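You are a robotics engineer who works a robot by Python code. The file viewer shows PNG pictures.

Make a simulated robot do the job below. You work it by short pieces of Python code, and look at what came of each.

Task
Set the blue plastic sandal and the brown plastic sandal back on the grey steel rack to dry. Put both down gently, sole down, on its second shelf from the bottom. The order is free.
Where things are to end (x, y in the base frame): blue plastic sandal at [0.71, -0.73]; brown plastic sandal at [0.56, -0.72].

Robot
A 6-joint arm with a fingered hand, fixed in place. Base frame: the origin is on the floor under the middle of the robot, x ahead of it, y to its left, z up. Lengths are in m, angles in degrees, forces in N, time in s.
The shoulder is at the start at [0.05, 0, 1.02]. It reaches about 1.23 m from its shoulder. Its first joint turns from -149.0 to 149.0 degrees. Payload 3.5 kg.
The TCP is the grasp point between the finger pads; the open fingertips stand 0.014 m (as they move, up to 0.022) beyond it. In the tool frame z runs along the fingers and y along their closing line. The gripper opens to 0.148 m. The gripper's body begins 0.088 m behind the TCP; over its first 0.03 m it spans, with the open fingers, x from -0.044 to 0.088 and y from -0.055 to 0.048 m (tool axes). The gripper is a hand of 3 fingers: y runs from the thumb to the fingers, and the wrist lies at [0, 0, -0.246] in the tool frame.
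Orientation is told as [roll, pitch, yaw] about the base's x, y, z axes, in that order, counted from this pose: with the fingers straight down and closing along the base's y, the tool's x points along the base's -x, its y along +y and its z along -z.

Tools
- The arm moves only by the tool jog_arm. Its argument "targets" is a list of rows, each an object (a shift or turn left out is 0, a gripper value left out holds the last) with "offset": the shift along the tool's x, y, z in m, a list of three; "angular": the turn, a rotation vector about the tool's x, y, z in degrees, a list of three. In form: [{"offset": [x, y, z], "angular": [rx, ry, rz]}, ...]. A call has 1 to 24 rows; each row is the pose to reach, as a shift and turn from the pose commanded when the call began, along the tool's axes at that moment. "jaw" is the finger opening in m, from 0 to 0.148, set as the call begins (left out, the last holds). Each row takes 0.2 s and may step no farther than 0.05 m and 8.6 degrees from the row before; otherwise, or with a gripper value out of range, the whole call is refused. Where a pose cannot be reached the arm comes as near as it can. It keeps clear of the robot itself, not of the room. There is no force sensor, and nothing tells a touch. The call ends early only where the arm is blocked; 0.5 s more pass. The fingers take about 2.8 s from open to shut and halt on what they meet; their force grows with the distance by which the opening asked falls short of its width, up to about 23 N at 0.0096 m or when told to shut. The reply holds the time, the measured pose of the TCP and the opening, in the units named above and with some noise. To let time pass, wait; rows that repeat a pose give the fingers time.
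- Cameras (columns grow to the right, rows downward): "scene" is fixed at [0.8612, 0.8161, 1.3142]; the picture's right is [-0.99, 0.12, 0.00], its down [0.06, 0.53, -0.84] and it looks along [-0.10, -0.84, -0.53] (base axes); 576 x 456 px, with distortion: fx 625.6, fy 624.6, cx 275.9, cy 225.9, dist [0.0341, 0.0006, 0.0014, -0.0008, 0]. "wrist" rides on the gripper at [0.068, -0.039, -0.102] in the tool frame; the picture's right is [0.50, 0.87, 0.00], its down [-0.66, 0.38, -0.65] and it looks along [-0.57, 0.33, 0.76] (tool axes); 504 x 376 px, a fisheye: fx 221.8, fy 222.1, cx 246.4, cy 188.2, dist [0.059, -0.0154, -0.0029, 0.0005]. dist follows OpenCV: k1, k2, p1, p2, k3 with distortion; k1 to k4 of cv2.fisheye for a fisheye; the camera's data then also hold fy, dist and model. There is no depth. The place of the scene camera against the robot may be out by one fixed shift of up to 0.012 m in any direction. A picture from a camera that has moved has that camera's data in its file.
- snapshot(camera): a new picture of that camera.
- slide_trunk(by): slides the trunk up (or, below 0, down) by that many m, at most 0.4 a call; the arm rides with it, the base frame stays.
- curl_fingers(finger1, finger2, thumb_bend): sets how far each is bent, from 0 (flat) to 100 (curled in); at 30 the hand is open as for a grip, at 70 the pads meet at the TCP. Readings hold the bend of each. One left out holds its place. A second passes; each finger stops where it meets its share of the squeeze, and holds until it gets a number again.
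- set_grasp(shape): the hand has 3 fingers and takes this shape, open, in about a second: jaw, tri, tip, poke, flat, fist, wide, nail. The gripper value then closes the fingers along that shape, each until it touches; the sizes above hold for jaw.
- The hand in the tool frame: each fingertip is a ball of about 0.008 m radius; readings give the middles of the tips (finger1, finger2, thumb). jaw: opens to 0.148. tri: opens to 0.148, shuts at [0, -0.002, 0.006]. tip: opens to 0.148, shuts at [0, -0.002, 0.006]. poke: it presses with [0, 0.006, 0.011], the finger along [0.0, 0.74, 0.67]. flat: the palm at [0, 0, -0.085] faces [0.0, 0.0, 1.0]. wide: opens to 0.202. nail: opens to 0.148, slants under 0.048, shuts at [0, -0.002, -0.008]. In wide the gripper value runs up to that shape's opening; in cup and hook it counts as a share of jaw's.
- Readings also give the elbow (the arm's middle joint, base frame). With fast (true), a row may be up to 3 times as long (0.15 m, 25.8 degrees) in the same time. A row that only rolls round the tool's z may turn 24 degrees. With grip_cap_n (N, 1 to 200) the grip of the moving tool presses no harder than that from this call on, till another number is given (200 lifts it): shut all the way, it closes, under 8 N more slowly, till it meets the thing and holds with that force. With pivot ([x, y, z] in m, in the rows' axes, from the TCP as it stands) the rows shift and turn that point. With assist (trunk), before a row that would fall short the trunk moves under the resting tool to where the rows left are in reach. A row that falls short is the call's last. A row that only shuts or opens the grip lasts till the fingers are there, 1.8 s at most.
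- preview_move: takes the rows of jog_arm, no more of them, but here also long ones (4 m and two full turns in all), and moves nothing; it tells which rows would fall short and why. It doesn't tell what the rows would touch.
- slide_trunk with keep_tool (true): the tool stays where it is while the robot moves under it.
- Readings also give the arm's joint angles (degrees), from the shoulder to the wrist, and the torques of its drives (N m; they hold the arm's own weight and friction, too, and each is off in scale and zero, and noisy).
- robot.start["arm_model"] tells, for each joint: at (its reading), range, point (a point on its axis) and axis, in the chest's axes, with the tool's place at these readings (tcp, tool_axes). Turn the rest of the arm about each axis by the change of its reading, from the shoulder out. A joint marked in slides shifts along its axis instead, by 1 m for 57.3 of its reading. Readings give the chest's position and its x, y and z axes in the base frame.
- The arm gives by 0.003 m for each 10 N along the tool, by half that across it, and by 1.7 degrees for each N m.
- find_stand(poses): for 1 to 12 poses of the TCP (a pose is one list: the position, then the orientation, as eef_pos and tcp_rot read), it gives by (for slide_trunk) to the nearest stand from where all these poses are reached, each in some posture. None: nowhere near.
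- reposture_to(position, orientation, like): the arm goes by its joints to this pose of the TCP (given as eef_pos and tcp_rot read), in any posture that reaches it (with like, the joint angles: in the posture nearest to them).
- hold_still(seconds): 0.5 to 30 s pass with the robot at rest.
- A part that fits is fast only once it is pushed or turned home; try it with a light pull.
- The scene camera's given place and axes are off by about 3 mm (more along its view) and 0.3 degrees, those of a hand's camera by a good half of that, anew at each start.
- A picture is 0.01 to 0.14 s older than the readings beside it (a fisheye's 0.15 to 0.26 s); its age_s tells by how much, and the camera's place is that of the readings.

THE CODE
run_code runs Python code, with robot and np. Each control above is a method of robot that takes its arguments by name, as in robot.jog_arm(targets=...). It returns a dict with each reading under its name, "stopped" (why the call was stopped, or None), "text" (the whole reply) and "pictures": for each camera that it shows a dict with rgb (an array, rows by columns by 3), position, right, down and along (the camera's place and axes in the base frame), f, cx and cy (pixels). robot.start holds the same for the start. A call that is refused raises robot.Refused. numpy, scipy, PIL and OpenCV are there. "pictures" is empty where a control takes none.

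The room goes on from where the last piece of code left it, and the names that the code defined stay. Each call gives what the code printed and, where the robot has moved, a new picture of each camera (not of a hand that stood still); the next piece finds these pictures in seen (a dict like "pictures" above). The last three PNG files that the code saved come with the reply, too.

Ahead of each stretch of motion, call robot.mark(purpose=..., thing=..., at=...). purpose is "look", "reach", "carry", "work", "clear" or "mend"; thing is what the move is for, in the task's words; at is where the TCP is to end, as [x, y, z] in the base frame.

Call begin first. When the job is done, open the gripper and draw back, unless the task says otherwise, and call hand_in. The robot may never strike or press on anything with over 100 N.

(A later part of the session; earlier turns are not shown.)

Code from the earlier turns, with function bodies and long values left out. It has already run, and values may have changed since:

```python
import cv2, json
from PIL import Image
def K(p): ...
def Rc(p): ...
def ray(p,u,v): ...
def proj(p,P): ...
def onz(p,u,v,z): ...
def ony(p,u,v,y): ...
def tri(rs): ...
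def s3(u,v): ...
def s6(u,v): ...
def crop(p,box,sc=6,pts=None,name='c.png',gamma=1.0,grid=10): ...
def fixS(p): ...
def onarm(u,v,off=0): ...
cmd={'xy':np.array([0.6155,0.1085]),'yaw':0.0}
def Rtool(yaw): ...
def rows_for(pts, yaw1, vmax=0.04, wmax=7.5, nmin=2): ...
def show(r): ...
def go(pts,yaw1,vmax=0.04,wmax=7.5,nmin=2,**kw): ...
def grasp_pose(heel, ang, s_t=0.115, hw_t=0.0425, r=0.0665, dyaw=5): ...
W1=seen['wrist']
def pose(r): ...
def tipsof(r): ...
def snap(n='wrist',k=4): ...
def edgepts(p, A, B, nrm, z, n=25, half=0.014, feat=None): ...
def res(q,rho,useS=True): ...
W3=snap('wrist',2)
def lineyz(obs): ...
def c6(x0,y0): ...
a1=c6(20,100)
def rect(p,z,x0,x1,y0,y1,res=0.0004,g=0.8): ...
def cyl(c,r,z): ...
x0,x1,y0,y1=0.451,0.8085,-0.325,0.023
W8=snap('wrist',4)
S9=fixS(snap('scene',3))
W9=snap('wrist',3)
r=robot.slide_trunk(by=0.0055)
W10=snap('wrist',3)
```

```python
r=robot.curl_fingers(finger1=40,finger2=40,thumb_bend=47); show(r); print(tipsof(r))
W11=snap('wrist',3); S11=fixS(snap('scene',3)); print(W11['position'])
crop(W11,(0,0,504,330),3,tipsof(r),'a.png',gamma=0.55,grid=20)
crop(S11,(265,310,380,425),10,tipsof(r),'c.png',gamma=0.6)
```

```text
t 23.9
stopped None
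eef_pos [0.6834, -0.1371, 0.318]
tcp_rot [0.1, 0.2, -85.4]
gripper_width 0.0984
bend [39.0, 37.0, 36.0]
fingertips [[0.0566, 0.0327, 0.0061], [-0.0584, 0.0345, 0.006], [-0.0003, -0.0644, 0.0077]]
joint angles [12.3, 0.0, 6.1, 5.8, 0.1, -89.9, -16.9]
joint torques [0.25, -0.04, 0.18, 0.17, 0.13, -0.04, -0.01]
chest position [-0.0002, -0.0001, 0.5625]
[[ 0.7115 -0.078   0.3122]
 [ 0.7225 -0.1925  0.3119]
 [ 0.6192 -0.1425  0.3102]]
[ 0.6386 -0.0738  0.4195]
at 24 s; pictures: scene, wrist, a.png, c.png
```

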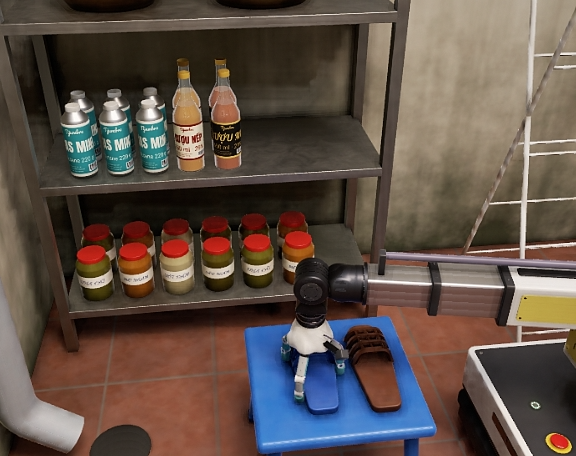

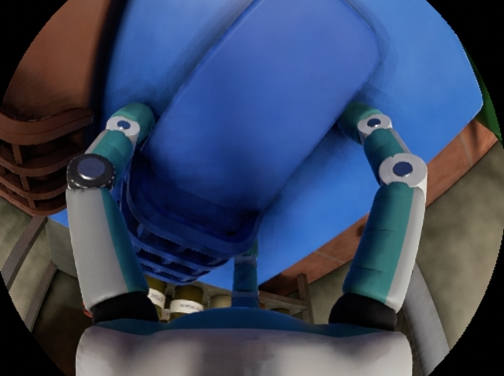

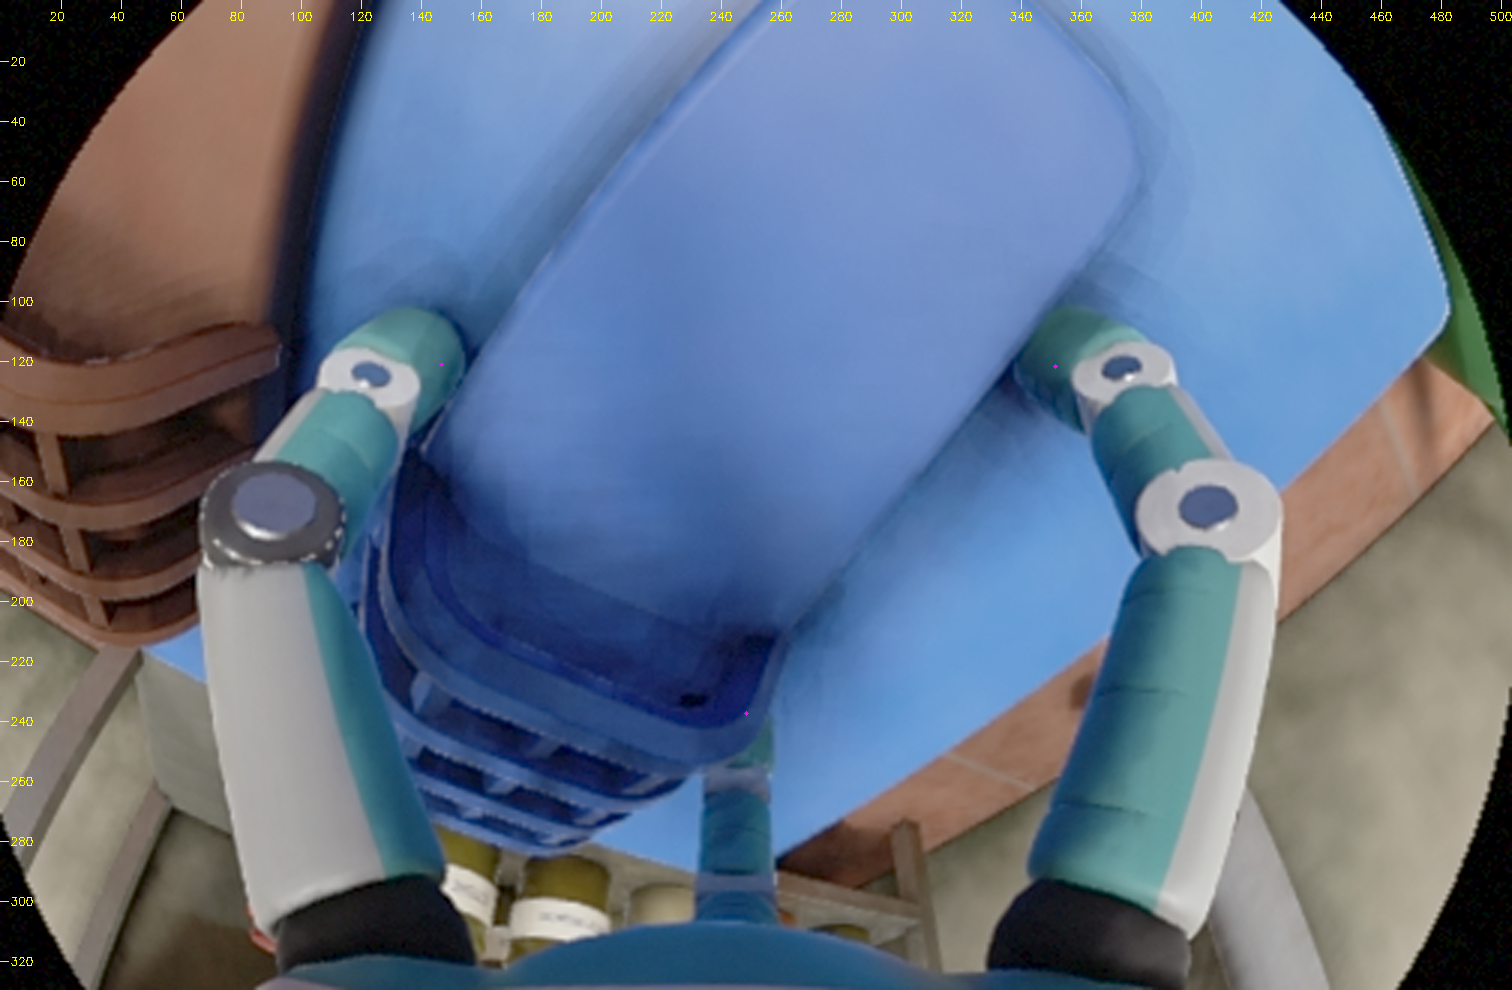

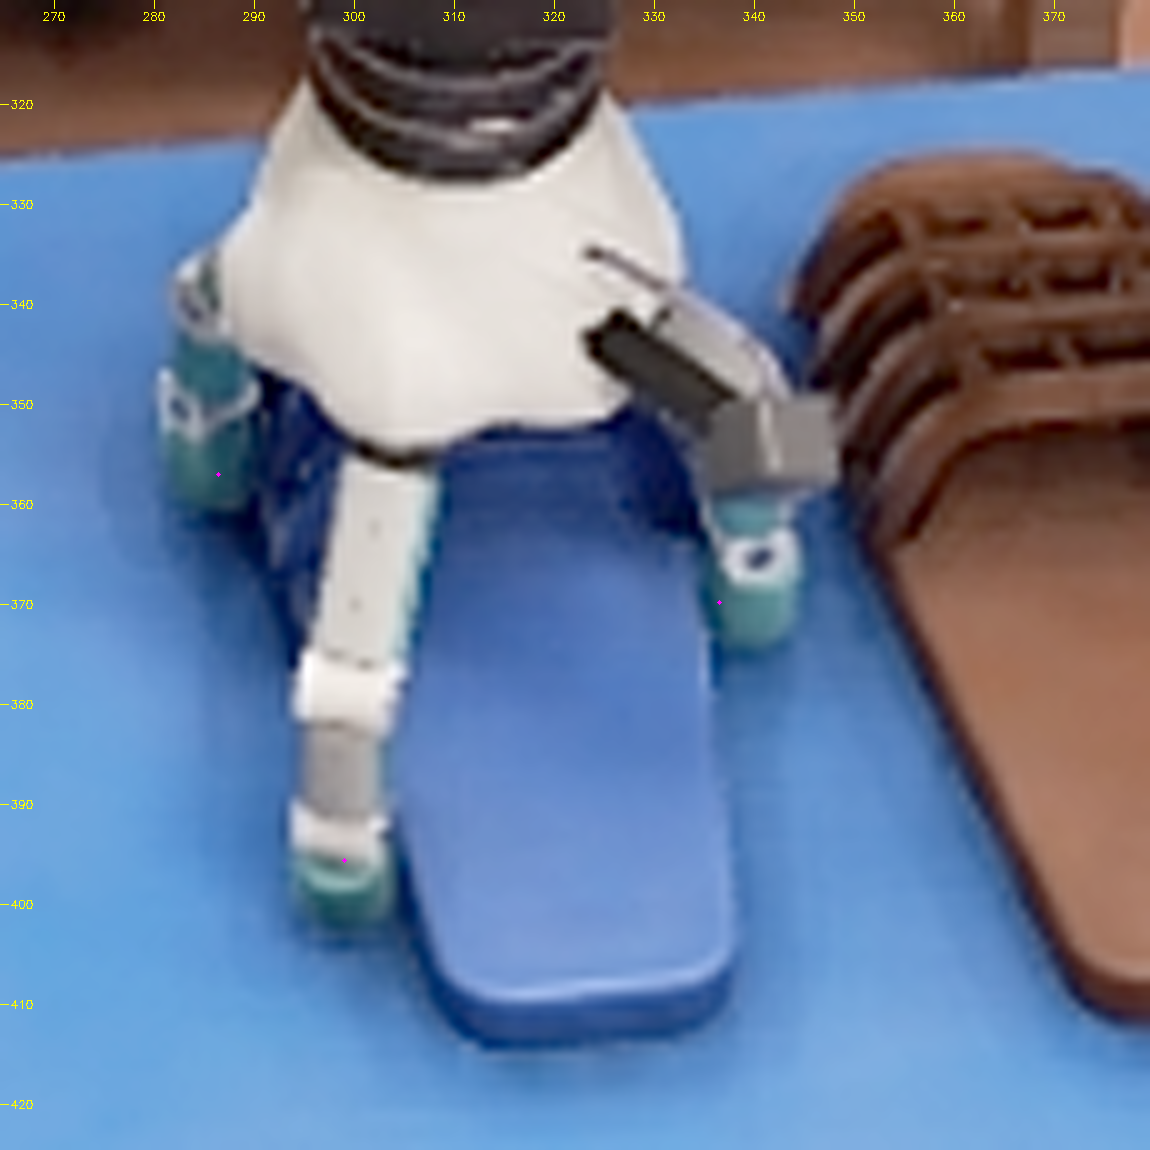

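```python
r=robot.slide_trunk(by=0.012); show(r); print(tipsof(r))
r=robot.hold_still(seconds=0.6); show(r)
W12=snap('wrist',4); S12=fixS(snap('scene',3)); print(W12['position'])
crop(W12,(0,0,504,330),3,tipsof(r),'a.png',gamma=0.55,grid=20)
crop(S12,(265,310,380,425),10,tipsof(r),'c.png',gamma=0.6)
d12=W12['position'][2]-W11['position'][2]
Image.fromarray(np.hstack([rect(W11,0.316,0.58,0.76,-0.28,0.0,0.0003,0.55),rect(W12,0.316+d12,0.58,0.76,-0.28,0.0,0.0003,0.55),rect(S12,0.316+d12,0.58,0.76,-0.28,0.0,0.0003,0.55)])).save('b.png')
```

```text
t 24.6
stopped None
eef_pos [0.6832, -0.1377, 0.3297]
tcp_rot [0.1, 0.2, -85.4]
gripper_width 0.095
bend [40.0, 38.0, 38.0]
fingertips [[0.0545, 0.0331, 0.0039], [-0.0584, 0.0345, 0.006], [0.0006, -0.061, 0.008]]
joint angles [12.4, 0.0, 6.1, 5.8, 0.2, -89.9, -17.0]
joint torques [-0.06, -0.05, -0.05, -0.03, -0.05, 0.01, 0.0]
chest position [-0.0005, -0.0015, 0.5751]
[[ 0.7118 -0.0807  0.326 ]
 [ 0.7223 -0.1931  0.3236]
 [ 0.6224 -0.142   0.3216]]
t 25.2
stopped None
eef_pos [0.6832, -0.1377, 0.3297]
tcp_rot [0.1, 0.1, -85.4]
gripper_width 0.095
bend [40.0, 38.0, 38.0]
fingertips [[0.0545, 0.0331, 0.0039], [-0.0584, 0.0345, 0.006], [0.0004, -0.0635, 0.0077]]
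joint angles [12.4, 0.0, 6.1, 5.8, 0.2, -89.9, -17.0]
joint torques [-0.03, -0.04, -0.08, 0.21, -0.02, -0.03, 0.01]
chest position [-0.0005, -0.0015, 0.5751]
[ 0.6386 -0.0728  0.4325]
at 25 s; pictures: scene, wrist, a.png, c.png, b.png
```

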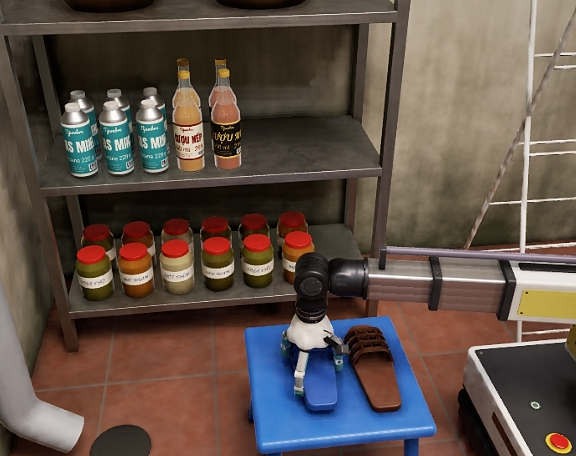

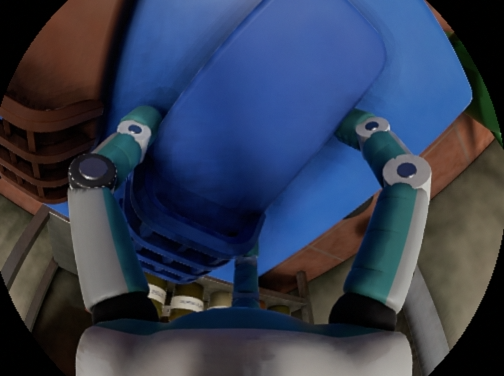

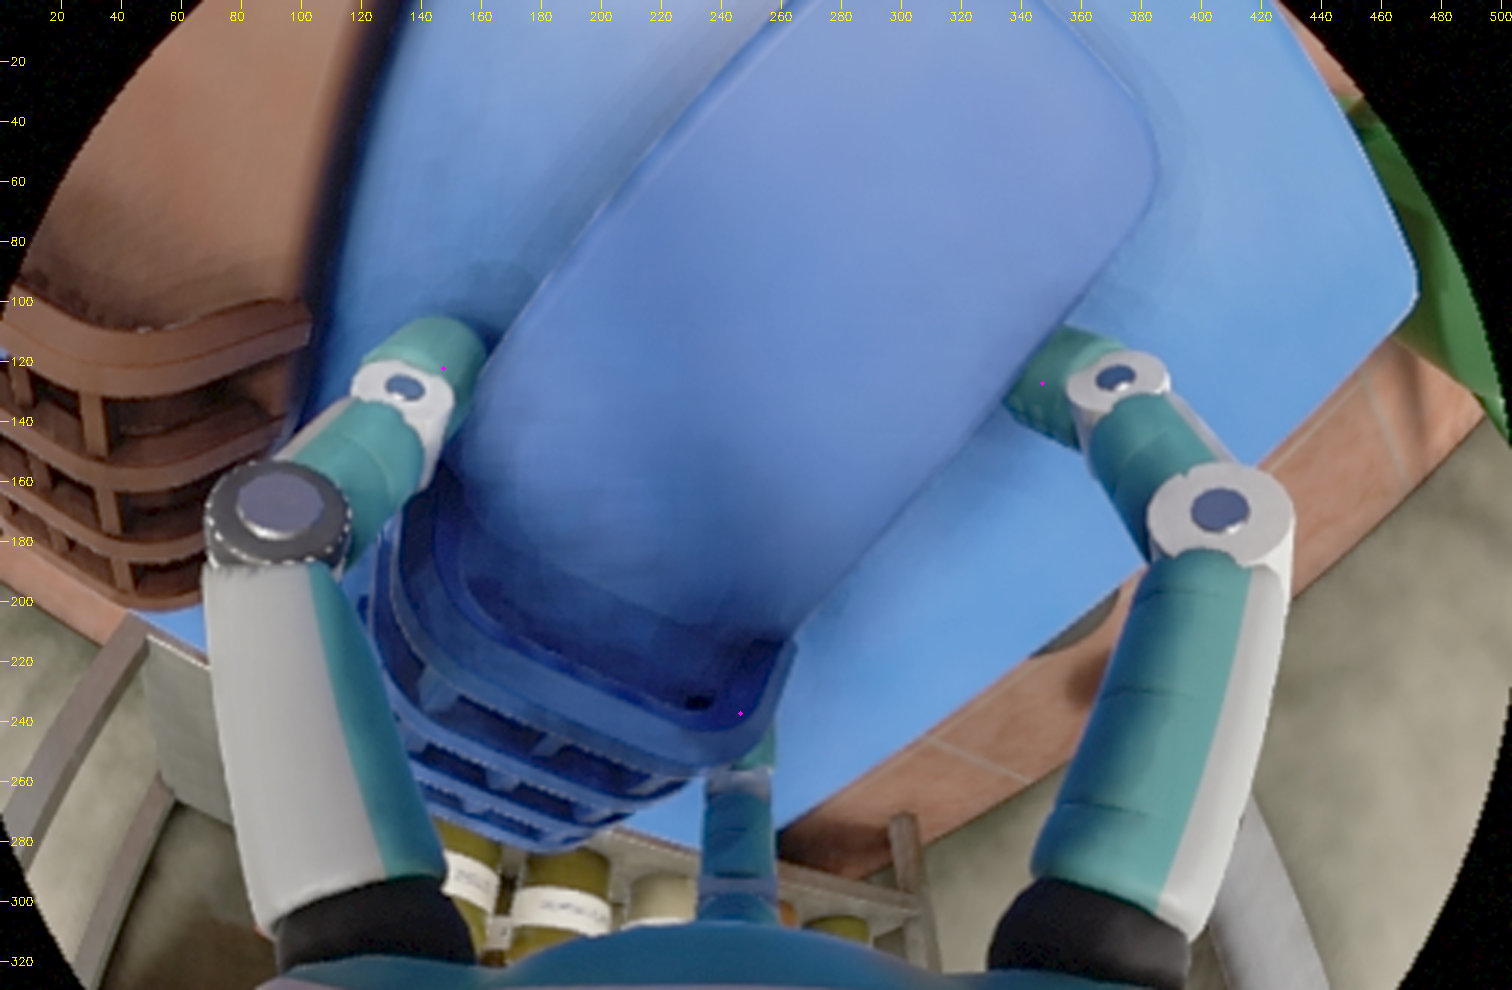

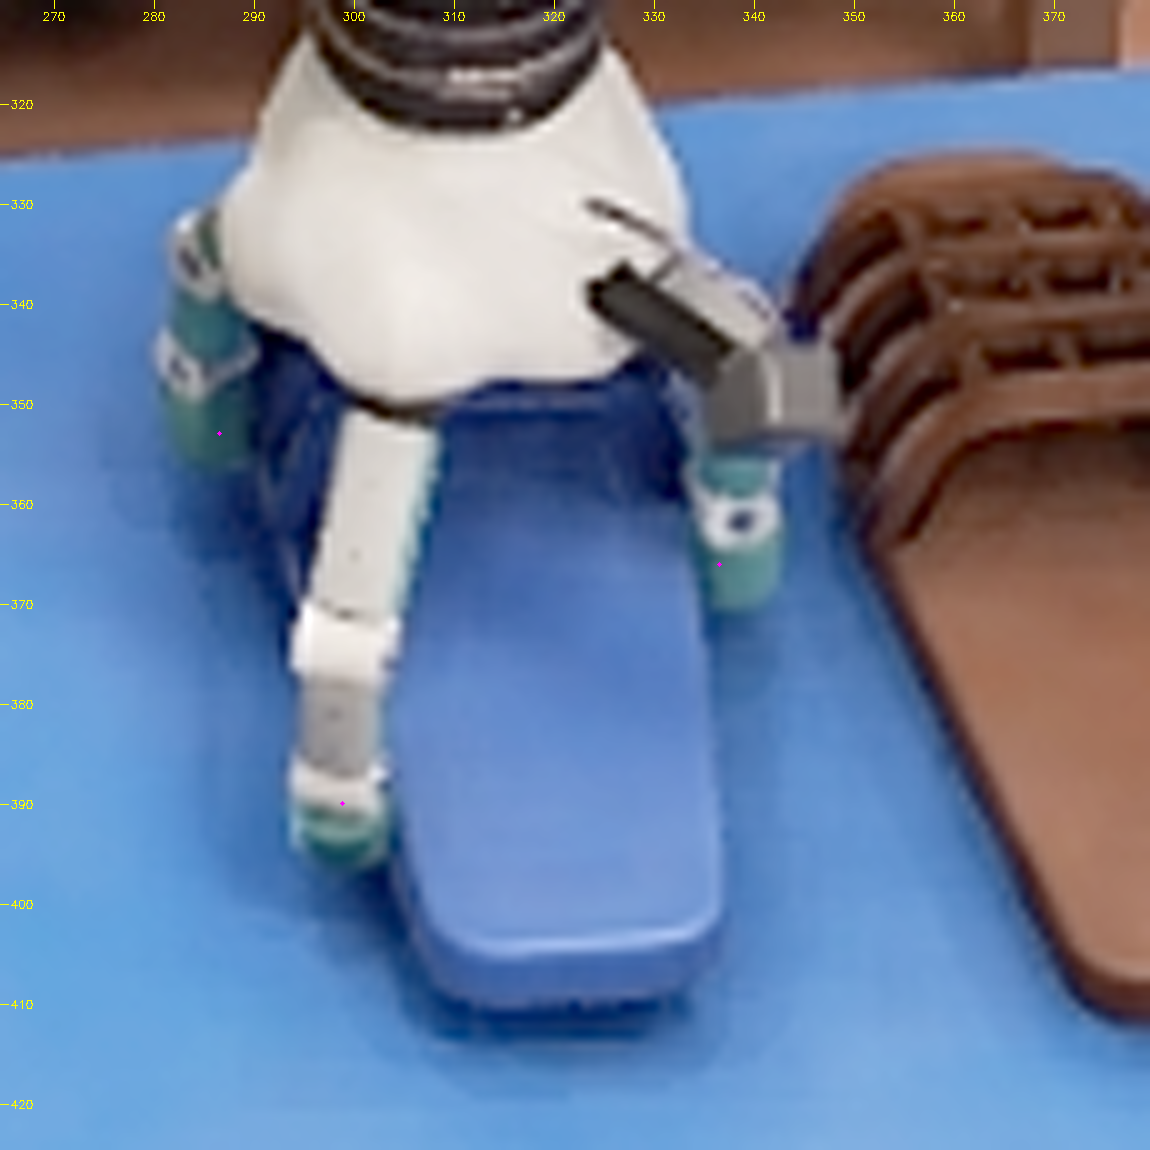

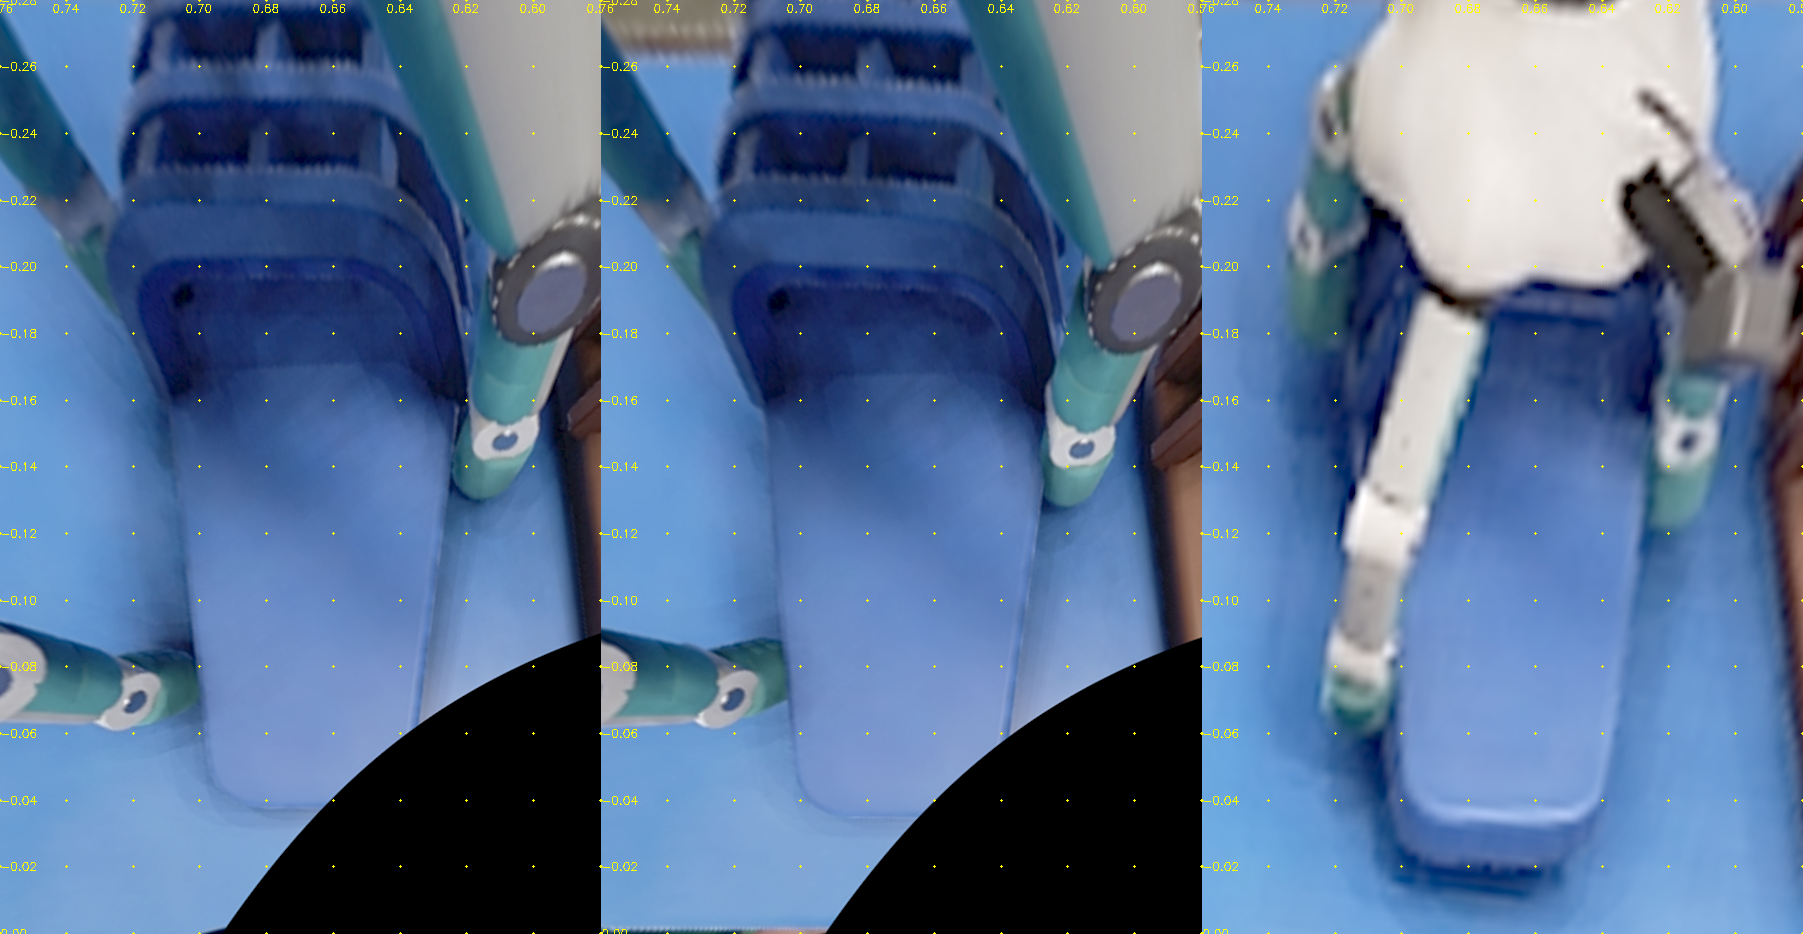

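```python
r=robot.hold_still(seconds=2.0); show(r)
W13=snap('wrist',4)
def flow(A,B,boxes):
    g=lambda p: cv2.GaussianBlur(np.log(p['rgb'].astype(np.float32)+12).sum(2),(0,0),0.8)
    a,b=g(A),g(B)
    for nm,(u0,v0,u1,v1) in boxes.items():
        M=np.array([[1,0,u0],[0,1,v0]],np.float32)
        try:
            cc,M=cv2.findTransformECC(a[v0:v1,u0:u1].copy(),b,M,cv2.MOTION_TRANSLATION,(3,100,1e-5),None,1); print(nm,round(cc,3),(M[:,2]-[u0,v0]).round(2))
        except Exception as e: print(nm,'fail')
BX=dict(strap=(140,225,215,265),strapR=(215,205,258,245),thumb=(122,118,150,142),f1=(355,116,388,138),f2=(236,252,256,272),knT=(72,158,112,185))
flow(W12,W13,BX)
```

```text
t 27.2
stopped None
eef_pos [0.6832, -0.1377, 0.3297]
tcp_rot [0.1, 0.1, -85.4]
gripper_width 0.095
bend [40.0, 38.0, 38.0]
fingertips [[0.0545, 0.0331, 0.0039], [-0.0584, 0.0345, 0.006], [0.0004, -0.0635, 0.0077]]
joint angles [12.4, 0.0, 6.1, 5.8, 0.2, -89.9, -17.0]
joint torques [0.11, -0.05, 0.03, 0.31, 0.0, -0.03, 0.01]
chest position [-0.0005, -0.0015, 0.5751]
strap 1.0 [-0.03 -0.03]
strapR 0.999 [ 0.   -0.04]
thumb 1.0 [0.01 0.01]
f1 1.0 [0.01 0.  ]
f2 1.0 [ 0.01 -0.02]
knT 1.0 [0.03 0.02]
at 27 s; pictures: scene, wrist
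```

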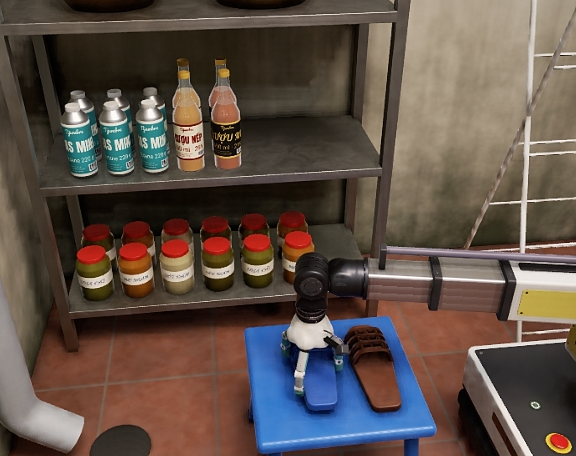

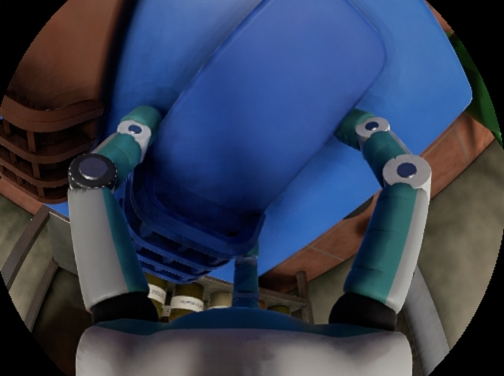

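```python
robot.mark(purpose='carry',thing='blue plastic sandal',at=[0.72,-0.708,0.567])
r=go([cmd['xy']+np.array([0.006,-0.018])],cmd['yaw'],nmin=3); show(r); print(r.get('shape'))
W14=snap('wrist',3); flow(W13,W14,BX)
if r.get('shape')=='fingers' and abs(r['gripper_width']-0.095)<0.003:
    r=robot.slide_trunk(by=0.589-0.330); show(r)
    W15=snap('wrist',4); S15=fixS(snap('scene',3)); flow(W13,W15,BX); R15=r
    crop(W15,(0,0,504,376),3,tipsof(r),'a.png',gamma=0.55,grid=20)
```

```text
t 28.2
stopped None
eef_pos [0.6897, -0.1565, 0.3291]
tcp_rot [0.1, 0.2, -85.4]
gripper_width 0.095
bend [40.0, 38.0, 38.0]
fingertips [[0.0545, 0.0331, 0.0039], [-0.0584, 0.0345, 0.006], [0.0004, -0.0635, 0.0077]]
joint angles [13.8, 0.0, 6.4, 6.1, 0.2, -89.9, -18.4]
joint torques [0.15, -0.04, -0.02, -0.11, -0.08, 0.03, 0.0]
chest position [-0.0005, -0.0015, 0.5751]
fingers
strap 0.992 [-0.08  0.05]
strapR 0.991 [-0.09 -0.12]
thumb 0.999 [-0.   -0.03]
f1 0.996 [ 0.06 -0.07]
f2 0.99 [-0.3   0.01]
knT 0.991 [-0.13 -0.07]
t 31.7
stopped None
eef_pos [0.6895, -0.1552, 0.5889]
tcp_rot [0.1, 0.1, -85.4]
gripper_width 0.095
bend [40.0, 38.0, 38.0]
fingertips [[0.0545, 0.0331, 0.0039], [-0.0584, 0.0345, 0.006], [0.0004, -0.0635, 0.0077]]
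joint angles [13.7, 0.0, 6.4, 6.1, 0.2, -89.9, -18.3]
joint torques [-0.08, -0.04, -0.21, 0.18, -0.01, -0.04, -0.01]
chest position [0.0003, 0.0001, 0.8338]
strap 0.987 [0.03 0.02]
strapR 0.966 [-0.14 -0.05]
thumb 0.993 [0.01 0.01]
f1 0.992 [ 0.07 -0.01]
f2 0.965 [-0.02  0.53]
knT 0.926 [0.39 0.28]
at 32 s; pictures: scene, wrist, a.png
```

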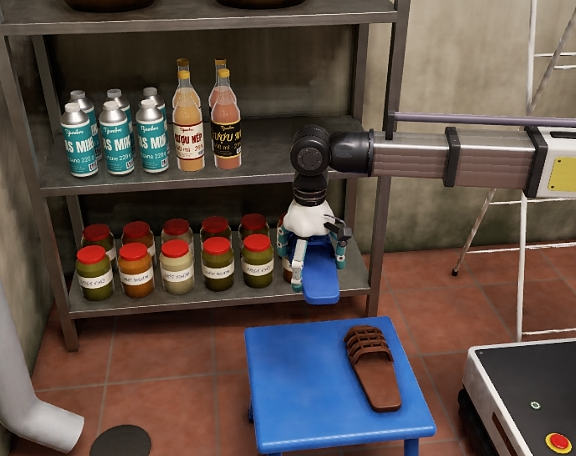

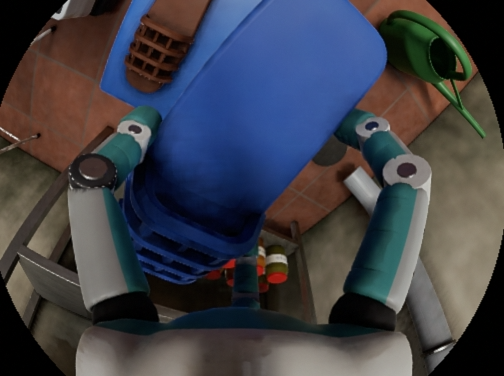

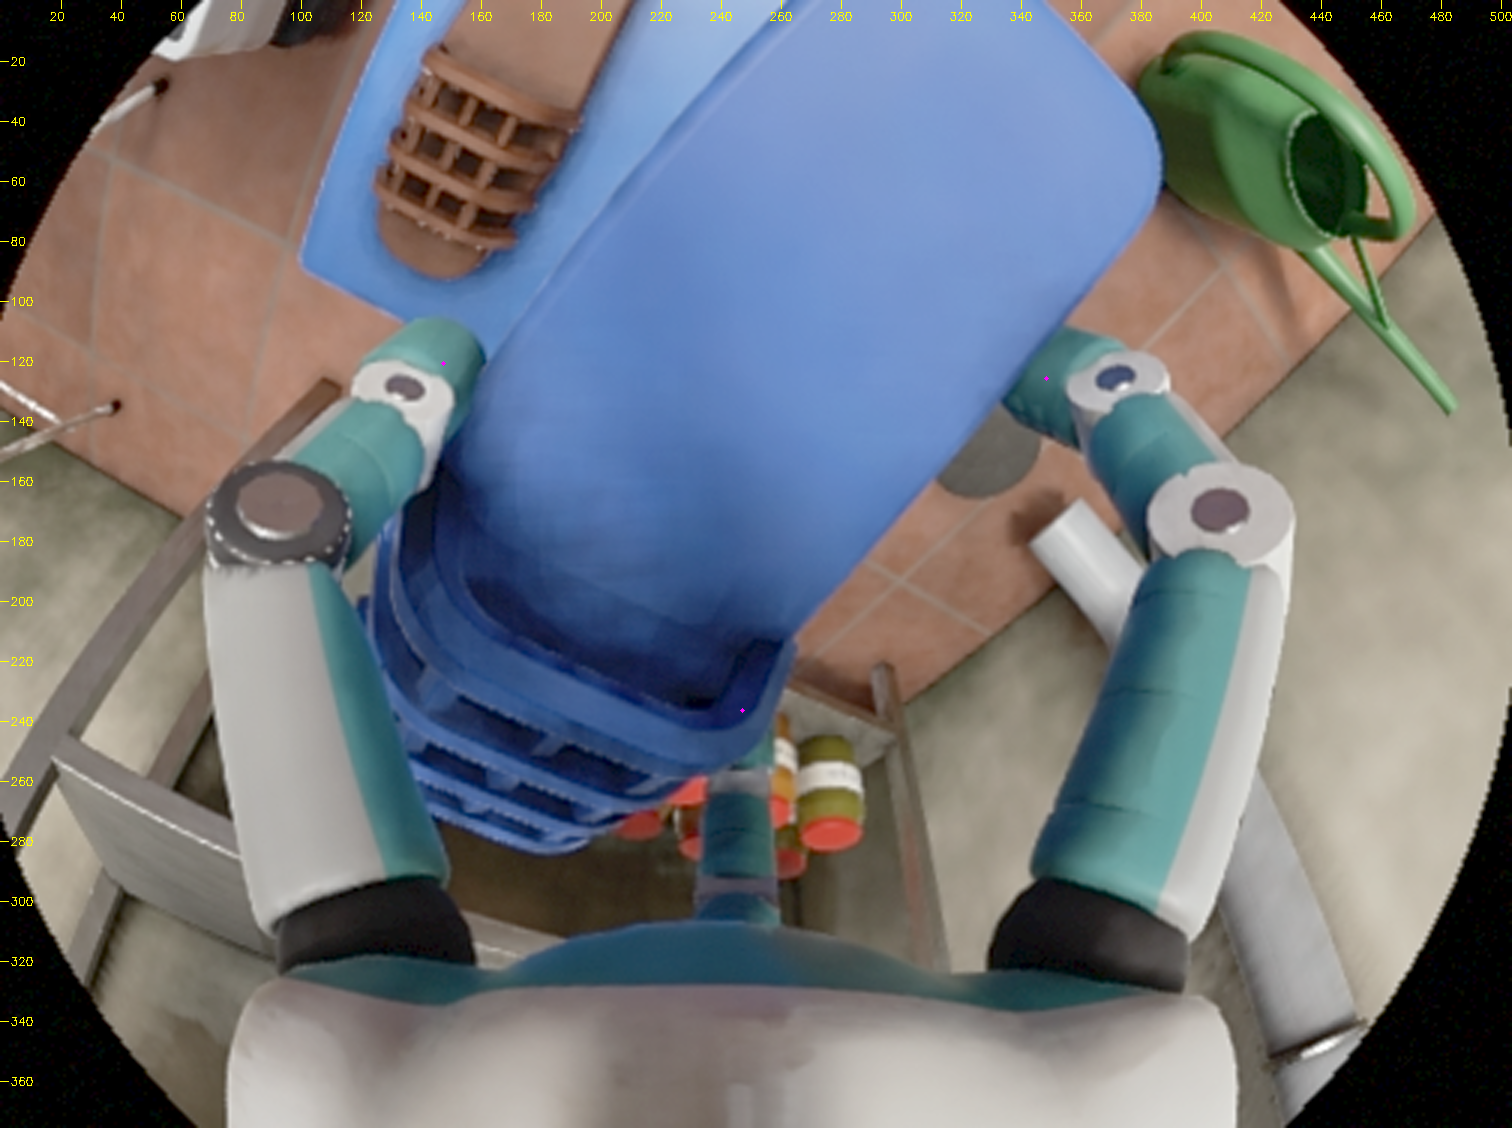

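```python
print(ony(W15,*s3(57,760),-0.619),ony(W15,*s3(230,853),-0.619))
for uv in (a1(722,992),a1(872,975)):
    o,d=ray(W1,*uv); print('tangent x at y=-0.70',o+d*(-0.70-o[1])/d[1])
r=go([[0.7035,-0.575]],cmd['yaw'],vmax=0.03); show(r)
W16=snap('wrist',4); S16=fixS(snap('scene',3)); flow(W13,W16,BX); R16=r
crop(W16,(0,0,504,376),3,np.vstack([cyl((0.815,-0.70),0.036,0.549),cyl((0.821,-0.785),0.036,0.549)]),'a.png',gamma=0.55,grid=20)
crop(S16,(190,40,400,240),6,tipsof(r),'c.png',gamma=0.6)
```

```text
[ 0.4189 -0.619   0.5474] [ 0.5704 -0.619   0.5483]
tangent x at y=-0.70 [ 0.7824 -0.7     0.5803]
tangent x at y=-0.70 [ 0.8559 -0.7     0.5359]
t 34.2
stopped None
eef_pos [0.7026, -0.4256, 0.5881]
tcp_rot [0.1, 0.1, -85.4]
gripper_width 0.095
bend [40.0, 38.0, 38.0]
fingertips [[0.0545, 0.0331, 0.0039], [-0.0584, 0.0338, 0.0064], [0.0004, -0.0635, 0.0077]]
joint angles [33.1, 0.0, 9.9, 9.6, 0.1, -89.9, -37.7]
joint torques [-0.45, -0.04, -0.3, -0.39, -0.12, 0.06, 0.03]
chest position [0.0003, 0.0, 0.8341]
strap 0.762 [-0.43 -0.33]
strapR 0.92 [-0.9  -0.15]
thumb 0.971 [0.08 0.22]
f1 0.973 [-0.08  0.12]
f2 0.932 [-0.12  0.55]
knT 0.808 [0.49 0.21]
at 34 s; pictures: scene, wrist, a.png, c.png
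```

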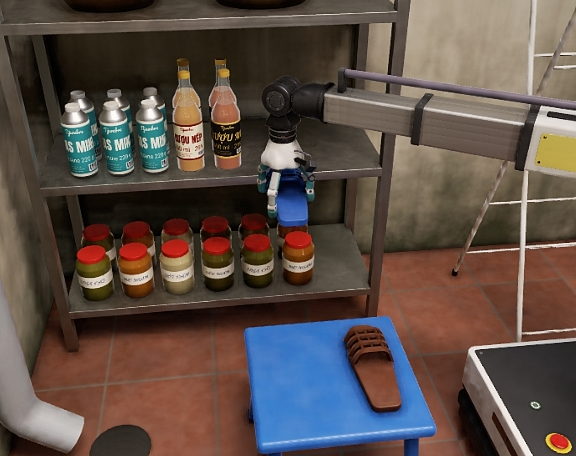

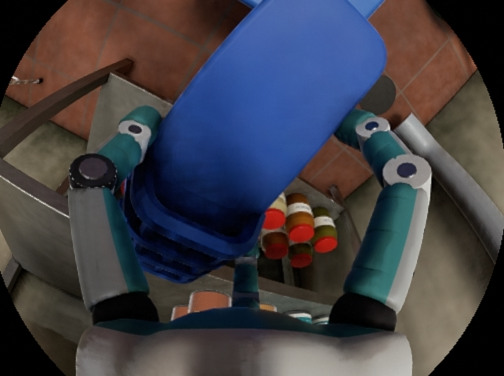

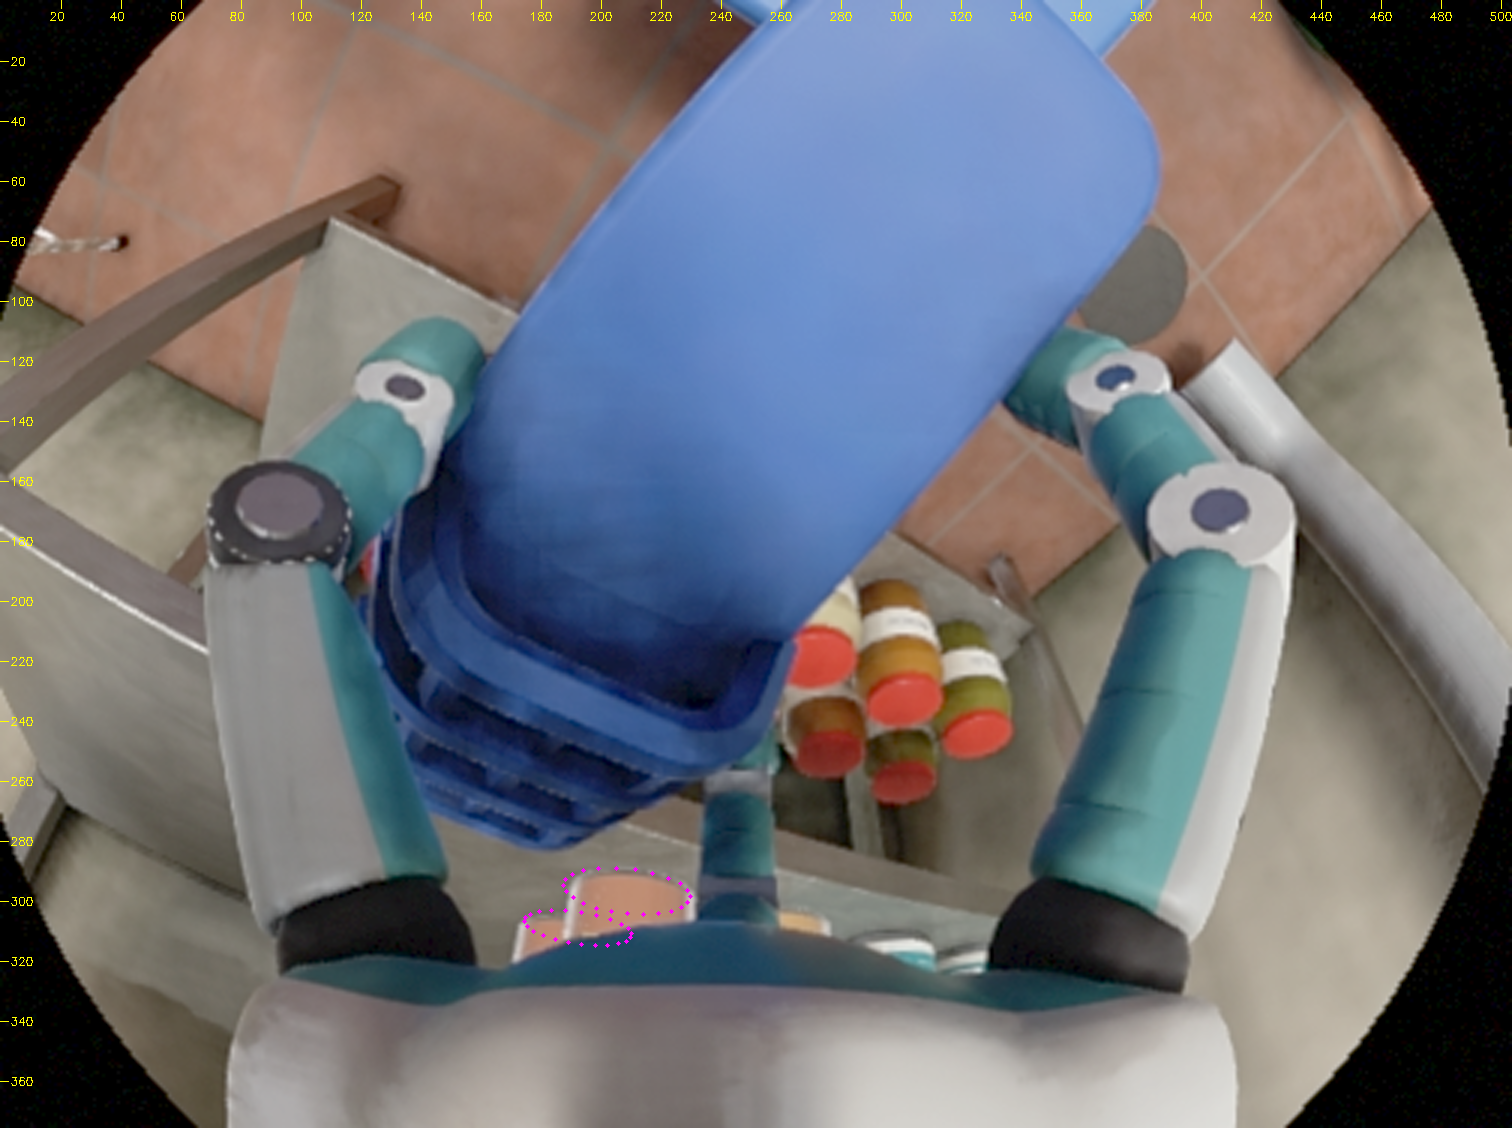

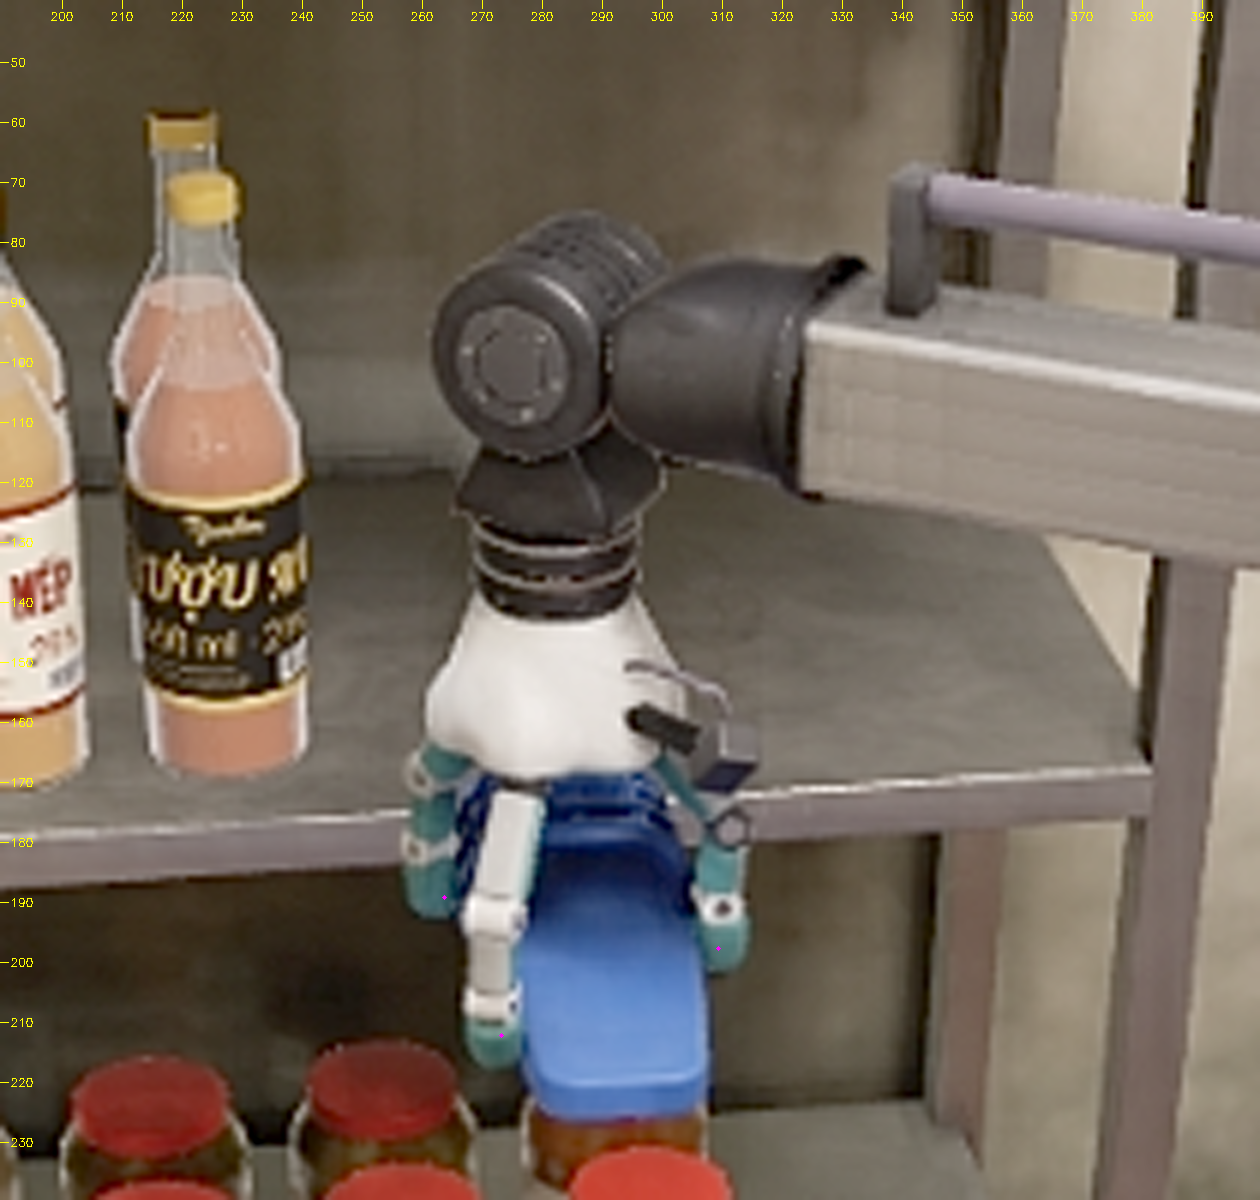

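```python
print(R16['text']); print([k for k in R16.keys()])
c0=cmd['xy'].copy(); cmd['xy']=np.array([0.6885,-0.1577]); rr=rows_for([[0.7035,-0.575]],cmd['yaw'],0.03); print(len(rr)); print([ (cmd['xy']+(Rtool(cmd['yaw'])@np.array(x['offset']))[:2]).round(4).tolist() for x in rr]); cmd['xy']=c0
print(robot.preview_move(targets=[{'offset':[0,0,0]}])['text'])
print(robot.preview_move(targets=[{'offset':[-0.1,0,0]},{'offset':[-0.2,0,0]},{'offset':[-0.28,0,0]}])['text'])
```

```text
t: 34.2
eef_pos: [0.7026, -0.4256, 0.5881]
tcp_rot: [0.1, 0.1, -85.4]
gripper_width: 0.095
shape: fingers
bend: [40.0, 38.0, 38.0]
fingertips: [[0.0545, 0.0331, 0.0039], [-0.0584, 0.0338, 0.0064], [0.0004, -0.0635, 0.0077]]
joint angles: [33.1, 0.0, 9.9, 9.6, 0.1, -89.9, -37.7]
joint torques: [-0.45, -0.04, -0.3, -0.39, -0.12, 0.06, 0.03]
elbow: [0.6176, -0.371, 0.8334]
out of reach, approached as far as the arm can: row 11 (row 11: the arm can't take that pose from this posture; short by 0.01 m and 0.0 degrees)
joints allow a turn about the tool's z of: [210.0, -130.0]
trunk travel left (down, up): [-0.349, 0.621]
chest position: [0.0003, 0.0, 0.8341]
chest axes: [[1.0, 0.0, -0.0001], [0.0, 1.0, 0.0001], [0.0001, -0.0001, 1.0]]
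['stopped', 'text', 't', 'eef_pos', 'tcp_rot', 'gripper_width', 'shape', 'bend', 'fingertips', 'joint angles', 'joint torques', 'elbow', 'out of reach, approached as far as the arm can', "joints allow a turn about the tool's z of", 'trunk travel left (down, up)', 'chest position', 'chest axes', 'pictures']
17
[[0.6887, -0.1634], [0.6893, -0.1806], [0.6903, -0.2091], [0.6914, -0.2377], [0.6924, -0.2663], [0.6934, -0.2949], [0.6945, -0.3235], [0.6955, -0.3521], [0.6965, -0.3806], [0.6975, -0.4092], [0.6986, -0.4378], [0.6996, -0.4664], [0.7006, -0.495], [0.7017, -0.5236], [0.7027, -0.5521], [0.7033, -0.5693], [0.7035, -0.575]]
every row is in reach
fingertips at the last pose, as now bent (base frame): [[0.727, -0.369, 0.581], [0.737, -0.482, 0.58], [0.636, -0.431, 0.578]]
would fall short: row 3 (row 3: the arm can't take that pose from this posture; short by 0.08 m and 0.0 degrees; no clear posture reaches the last pose from here; with assist the robot looks for a place from which the rows are in reach)
fingertips at the last pose, as now bent (base frame): [[0.749, -0.648, 0.581], [0.759, -0.761, 0.58], [0.658, -0.71, 0.578]]
at 34 s; pictures: scene, wrist
```

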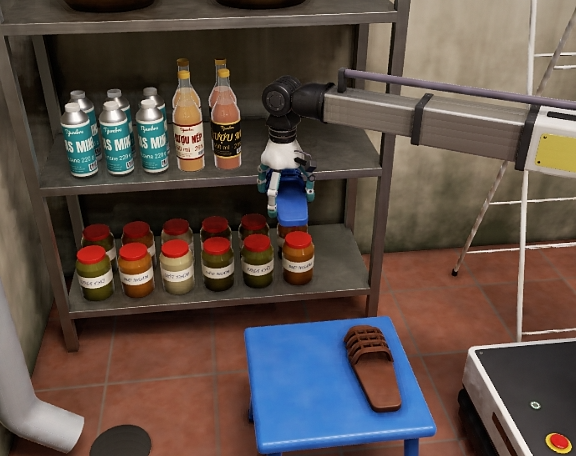

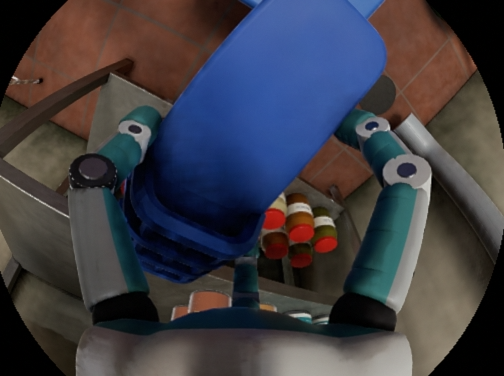

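```python
def okp(t):
    x=robot.preview_move(targets=t)['text']; return x.startswith('every row')
Rw=Rtool(-85.5); here=np.array([0.7026,-0.4256])
def off(p,dz=0): o=Rw.T@np.r_[np.array(p)-here,0]; return [float(o[0]),float(o[1]),float(dz)]
zs=np.arange(-0.002,0.00201,0.00025)
for p in ([0.7026,-0.4256],[0.70,-0.525],[0.70,-0.625],[0.70,-0.68],[0.72,-0.708],[0.70,-0.2],[0.55,-0.4256],[0.9,-0.4256]):
    print(p,''.join('#' if okp([{'offset':off(p,z)}]) else '.' for z in zs))
```

```text
[0.7026, -0.4256] #################
[0.7, -0.525] #################
[0.7, -0.625] ##########.......
[0.7, -0.68] ##...............
[0.72, -0.708] #................
[0.7, -0.2] ###..............
[0.55, -0.4256] ##########.......
[0.9, -0.4256] ##########.......
at 34 s; pictures: scene, wrist
```

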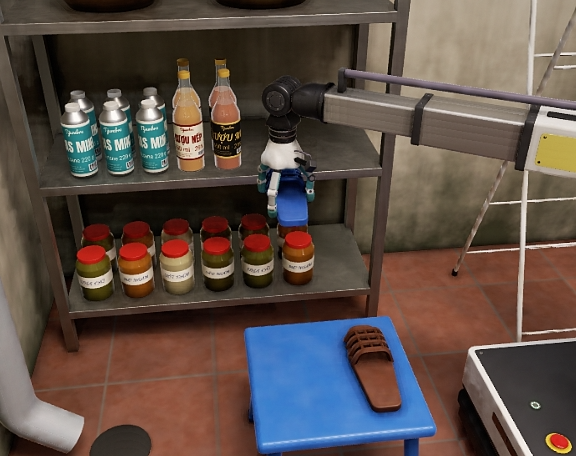

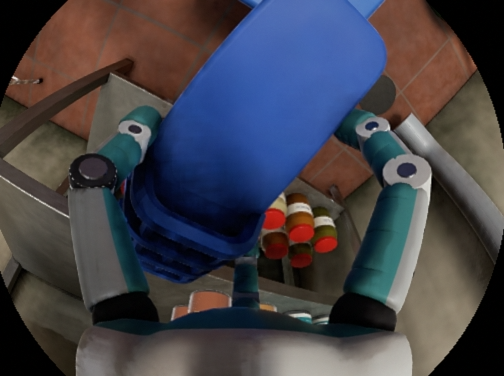

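```python
zs=np.arange(-0.008,0.00601,0.0005)
print(zs)
for p in ([0.7026,-0.4256],[0.70,-0.525],[0.70,-0.625],[0.72,-0.708],[0.70,-0.2]):
    print(p,''.join('#' if okp([{'offset':off(p,z)}]) else '.' for z in zs))
p=np.array([0.72,-0.708])
for n in (8,12,20):
    print(n,'ramp',''.join('#' if okp([{'offset':off(here+(p-here)*k/n,z*k/n)} for k in range(1,n+1)]) else '.' for z in zs))
    print(n,'const',''.join('#' if okp([{'offset':off(here+(p-here)*k/n,z)} for k in range(1,n+1)]) else '.' for z in zs))
print(robot.preview_move(targets=[{'offset':off(here+(p-here)*k/12,0)} for k in range(1,13)])['text'])
print(robot.preview_move(targets=[{'offset':off(p,0)}])['text'])
```

```text
[-0.008  -0.0075 -0.007  -0.0065 -0.006  -0.0055 -0.005  -0.0045 -0.004
 -0.0035 -0.003  -0.0025 -0.002  -0.0015 -0.001  -0.0005  0.      0.0005
  0.001   0.0015  0.002   0.0025  0.003   0.0035  0.004   0.0045  0.005
  0.0055  0.006 ]
[0.7026, -0.4256] ..........###########........
[0.7, -0.525] ...........##########........
[0.7, -0.625] .......##########............
[0.72, -0.708] ...##########................
[0.7, -0.2] .....#########...............
8 ramp ......#######................
8 const ...........###...............
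12 ramp ......######.................
12 const ...........####..............
20 ramp ........####.................
20 const ...........####..............
would fall short: row 5, 6, 7, 8, 9, 10, 11, 12 (row 5: the arm can't take that pose from this posture; short by 0.024 m and 0.0 degrees; no clear posture reaches the last pose from here; with assist the robot looks for a place from which the rows are in reach)
fingertips at the last pose, as now bent (base frame): [[0.745, -0.651, 0.581], [0.754, -0.765, 0.58], [0.653, -0.713, 0.578]]
would fall short: row 1 (row 1: the arm can't take that pose from this posture; short by 0.094 m and 0.0 degrees; no clear posture reaches the last pose from here; with assist the robot looks for a place from which the rows are in reach)
fingertips at the last pose, as now bent (base frame): [[0.745, -0.651, 0.581], [0.754, -0.765, 0.58], [0.653, -0.713, 0.578]]
at 34 s; pictures: scene, wrist
```

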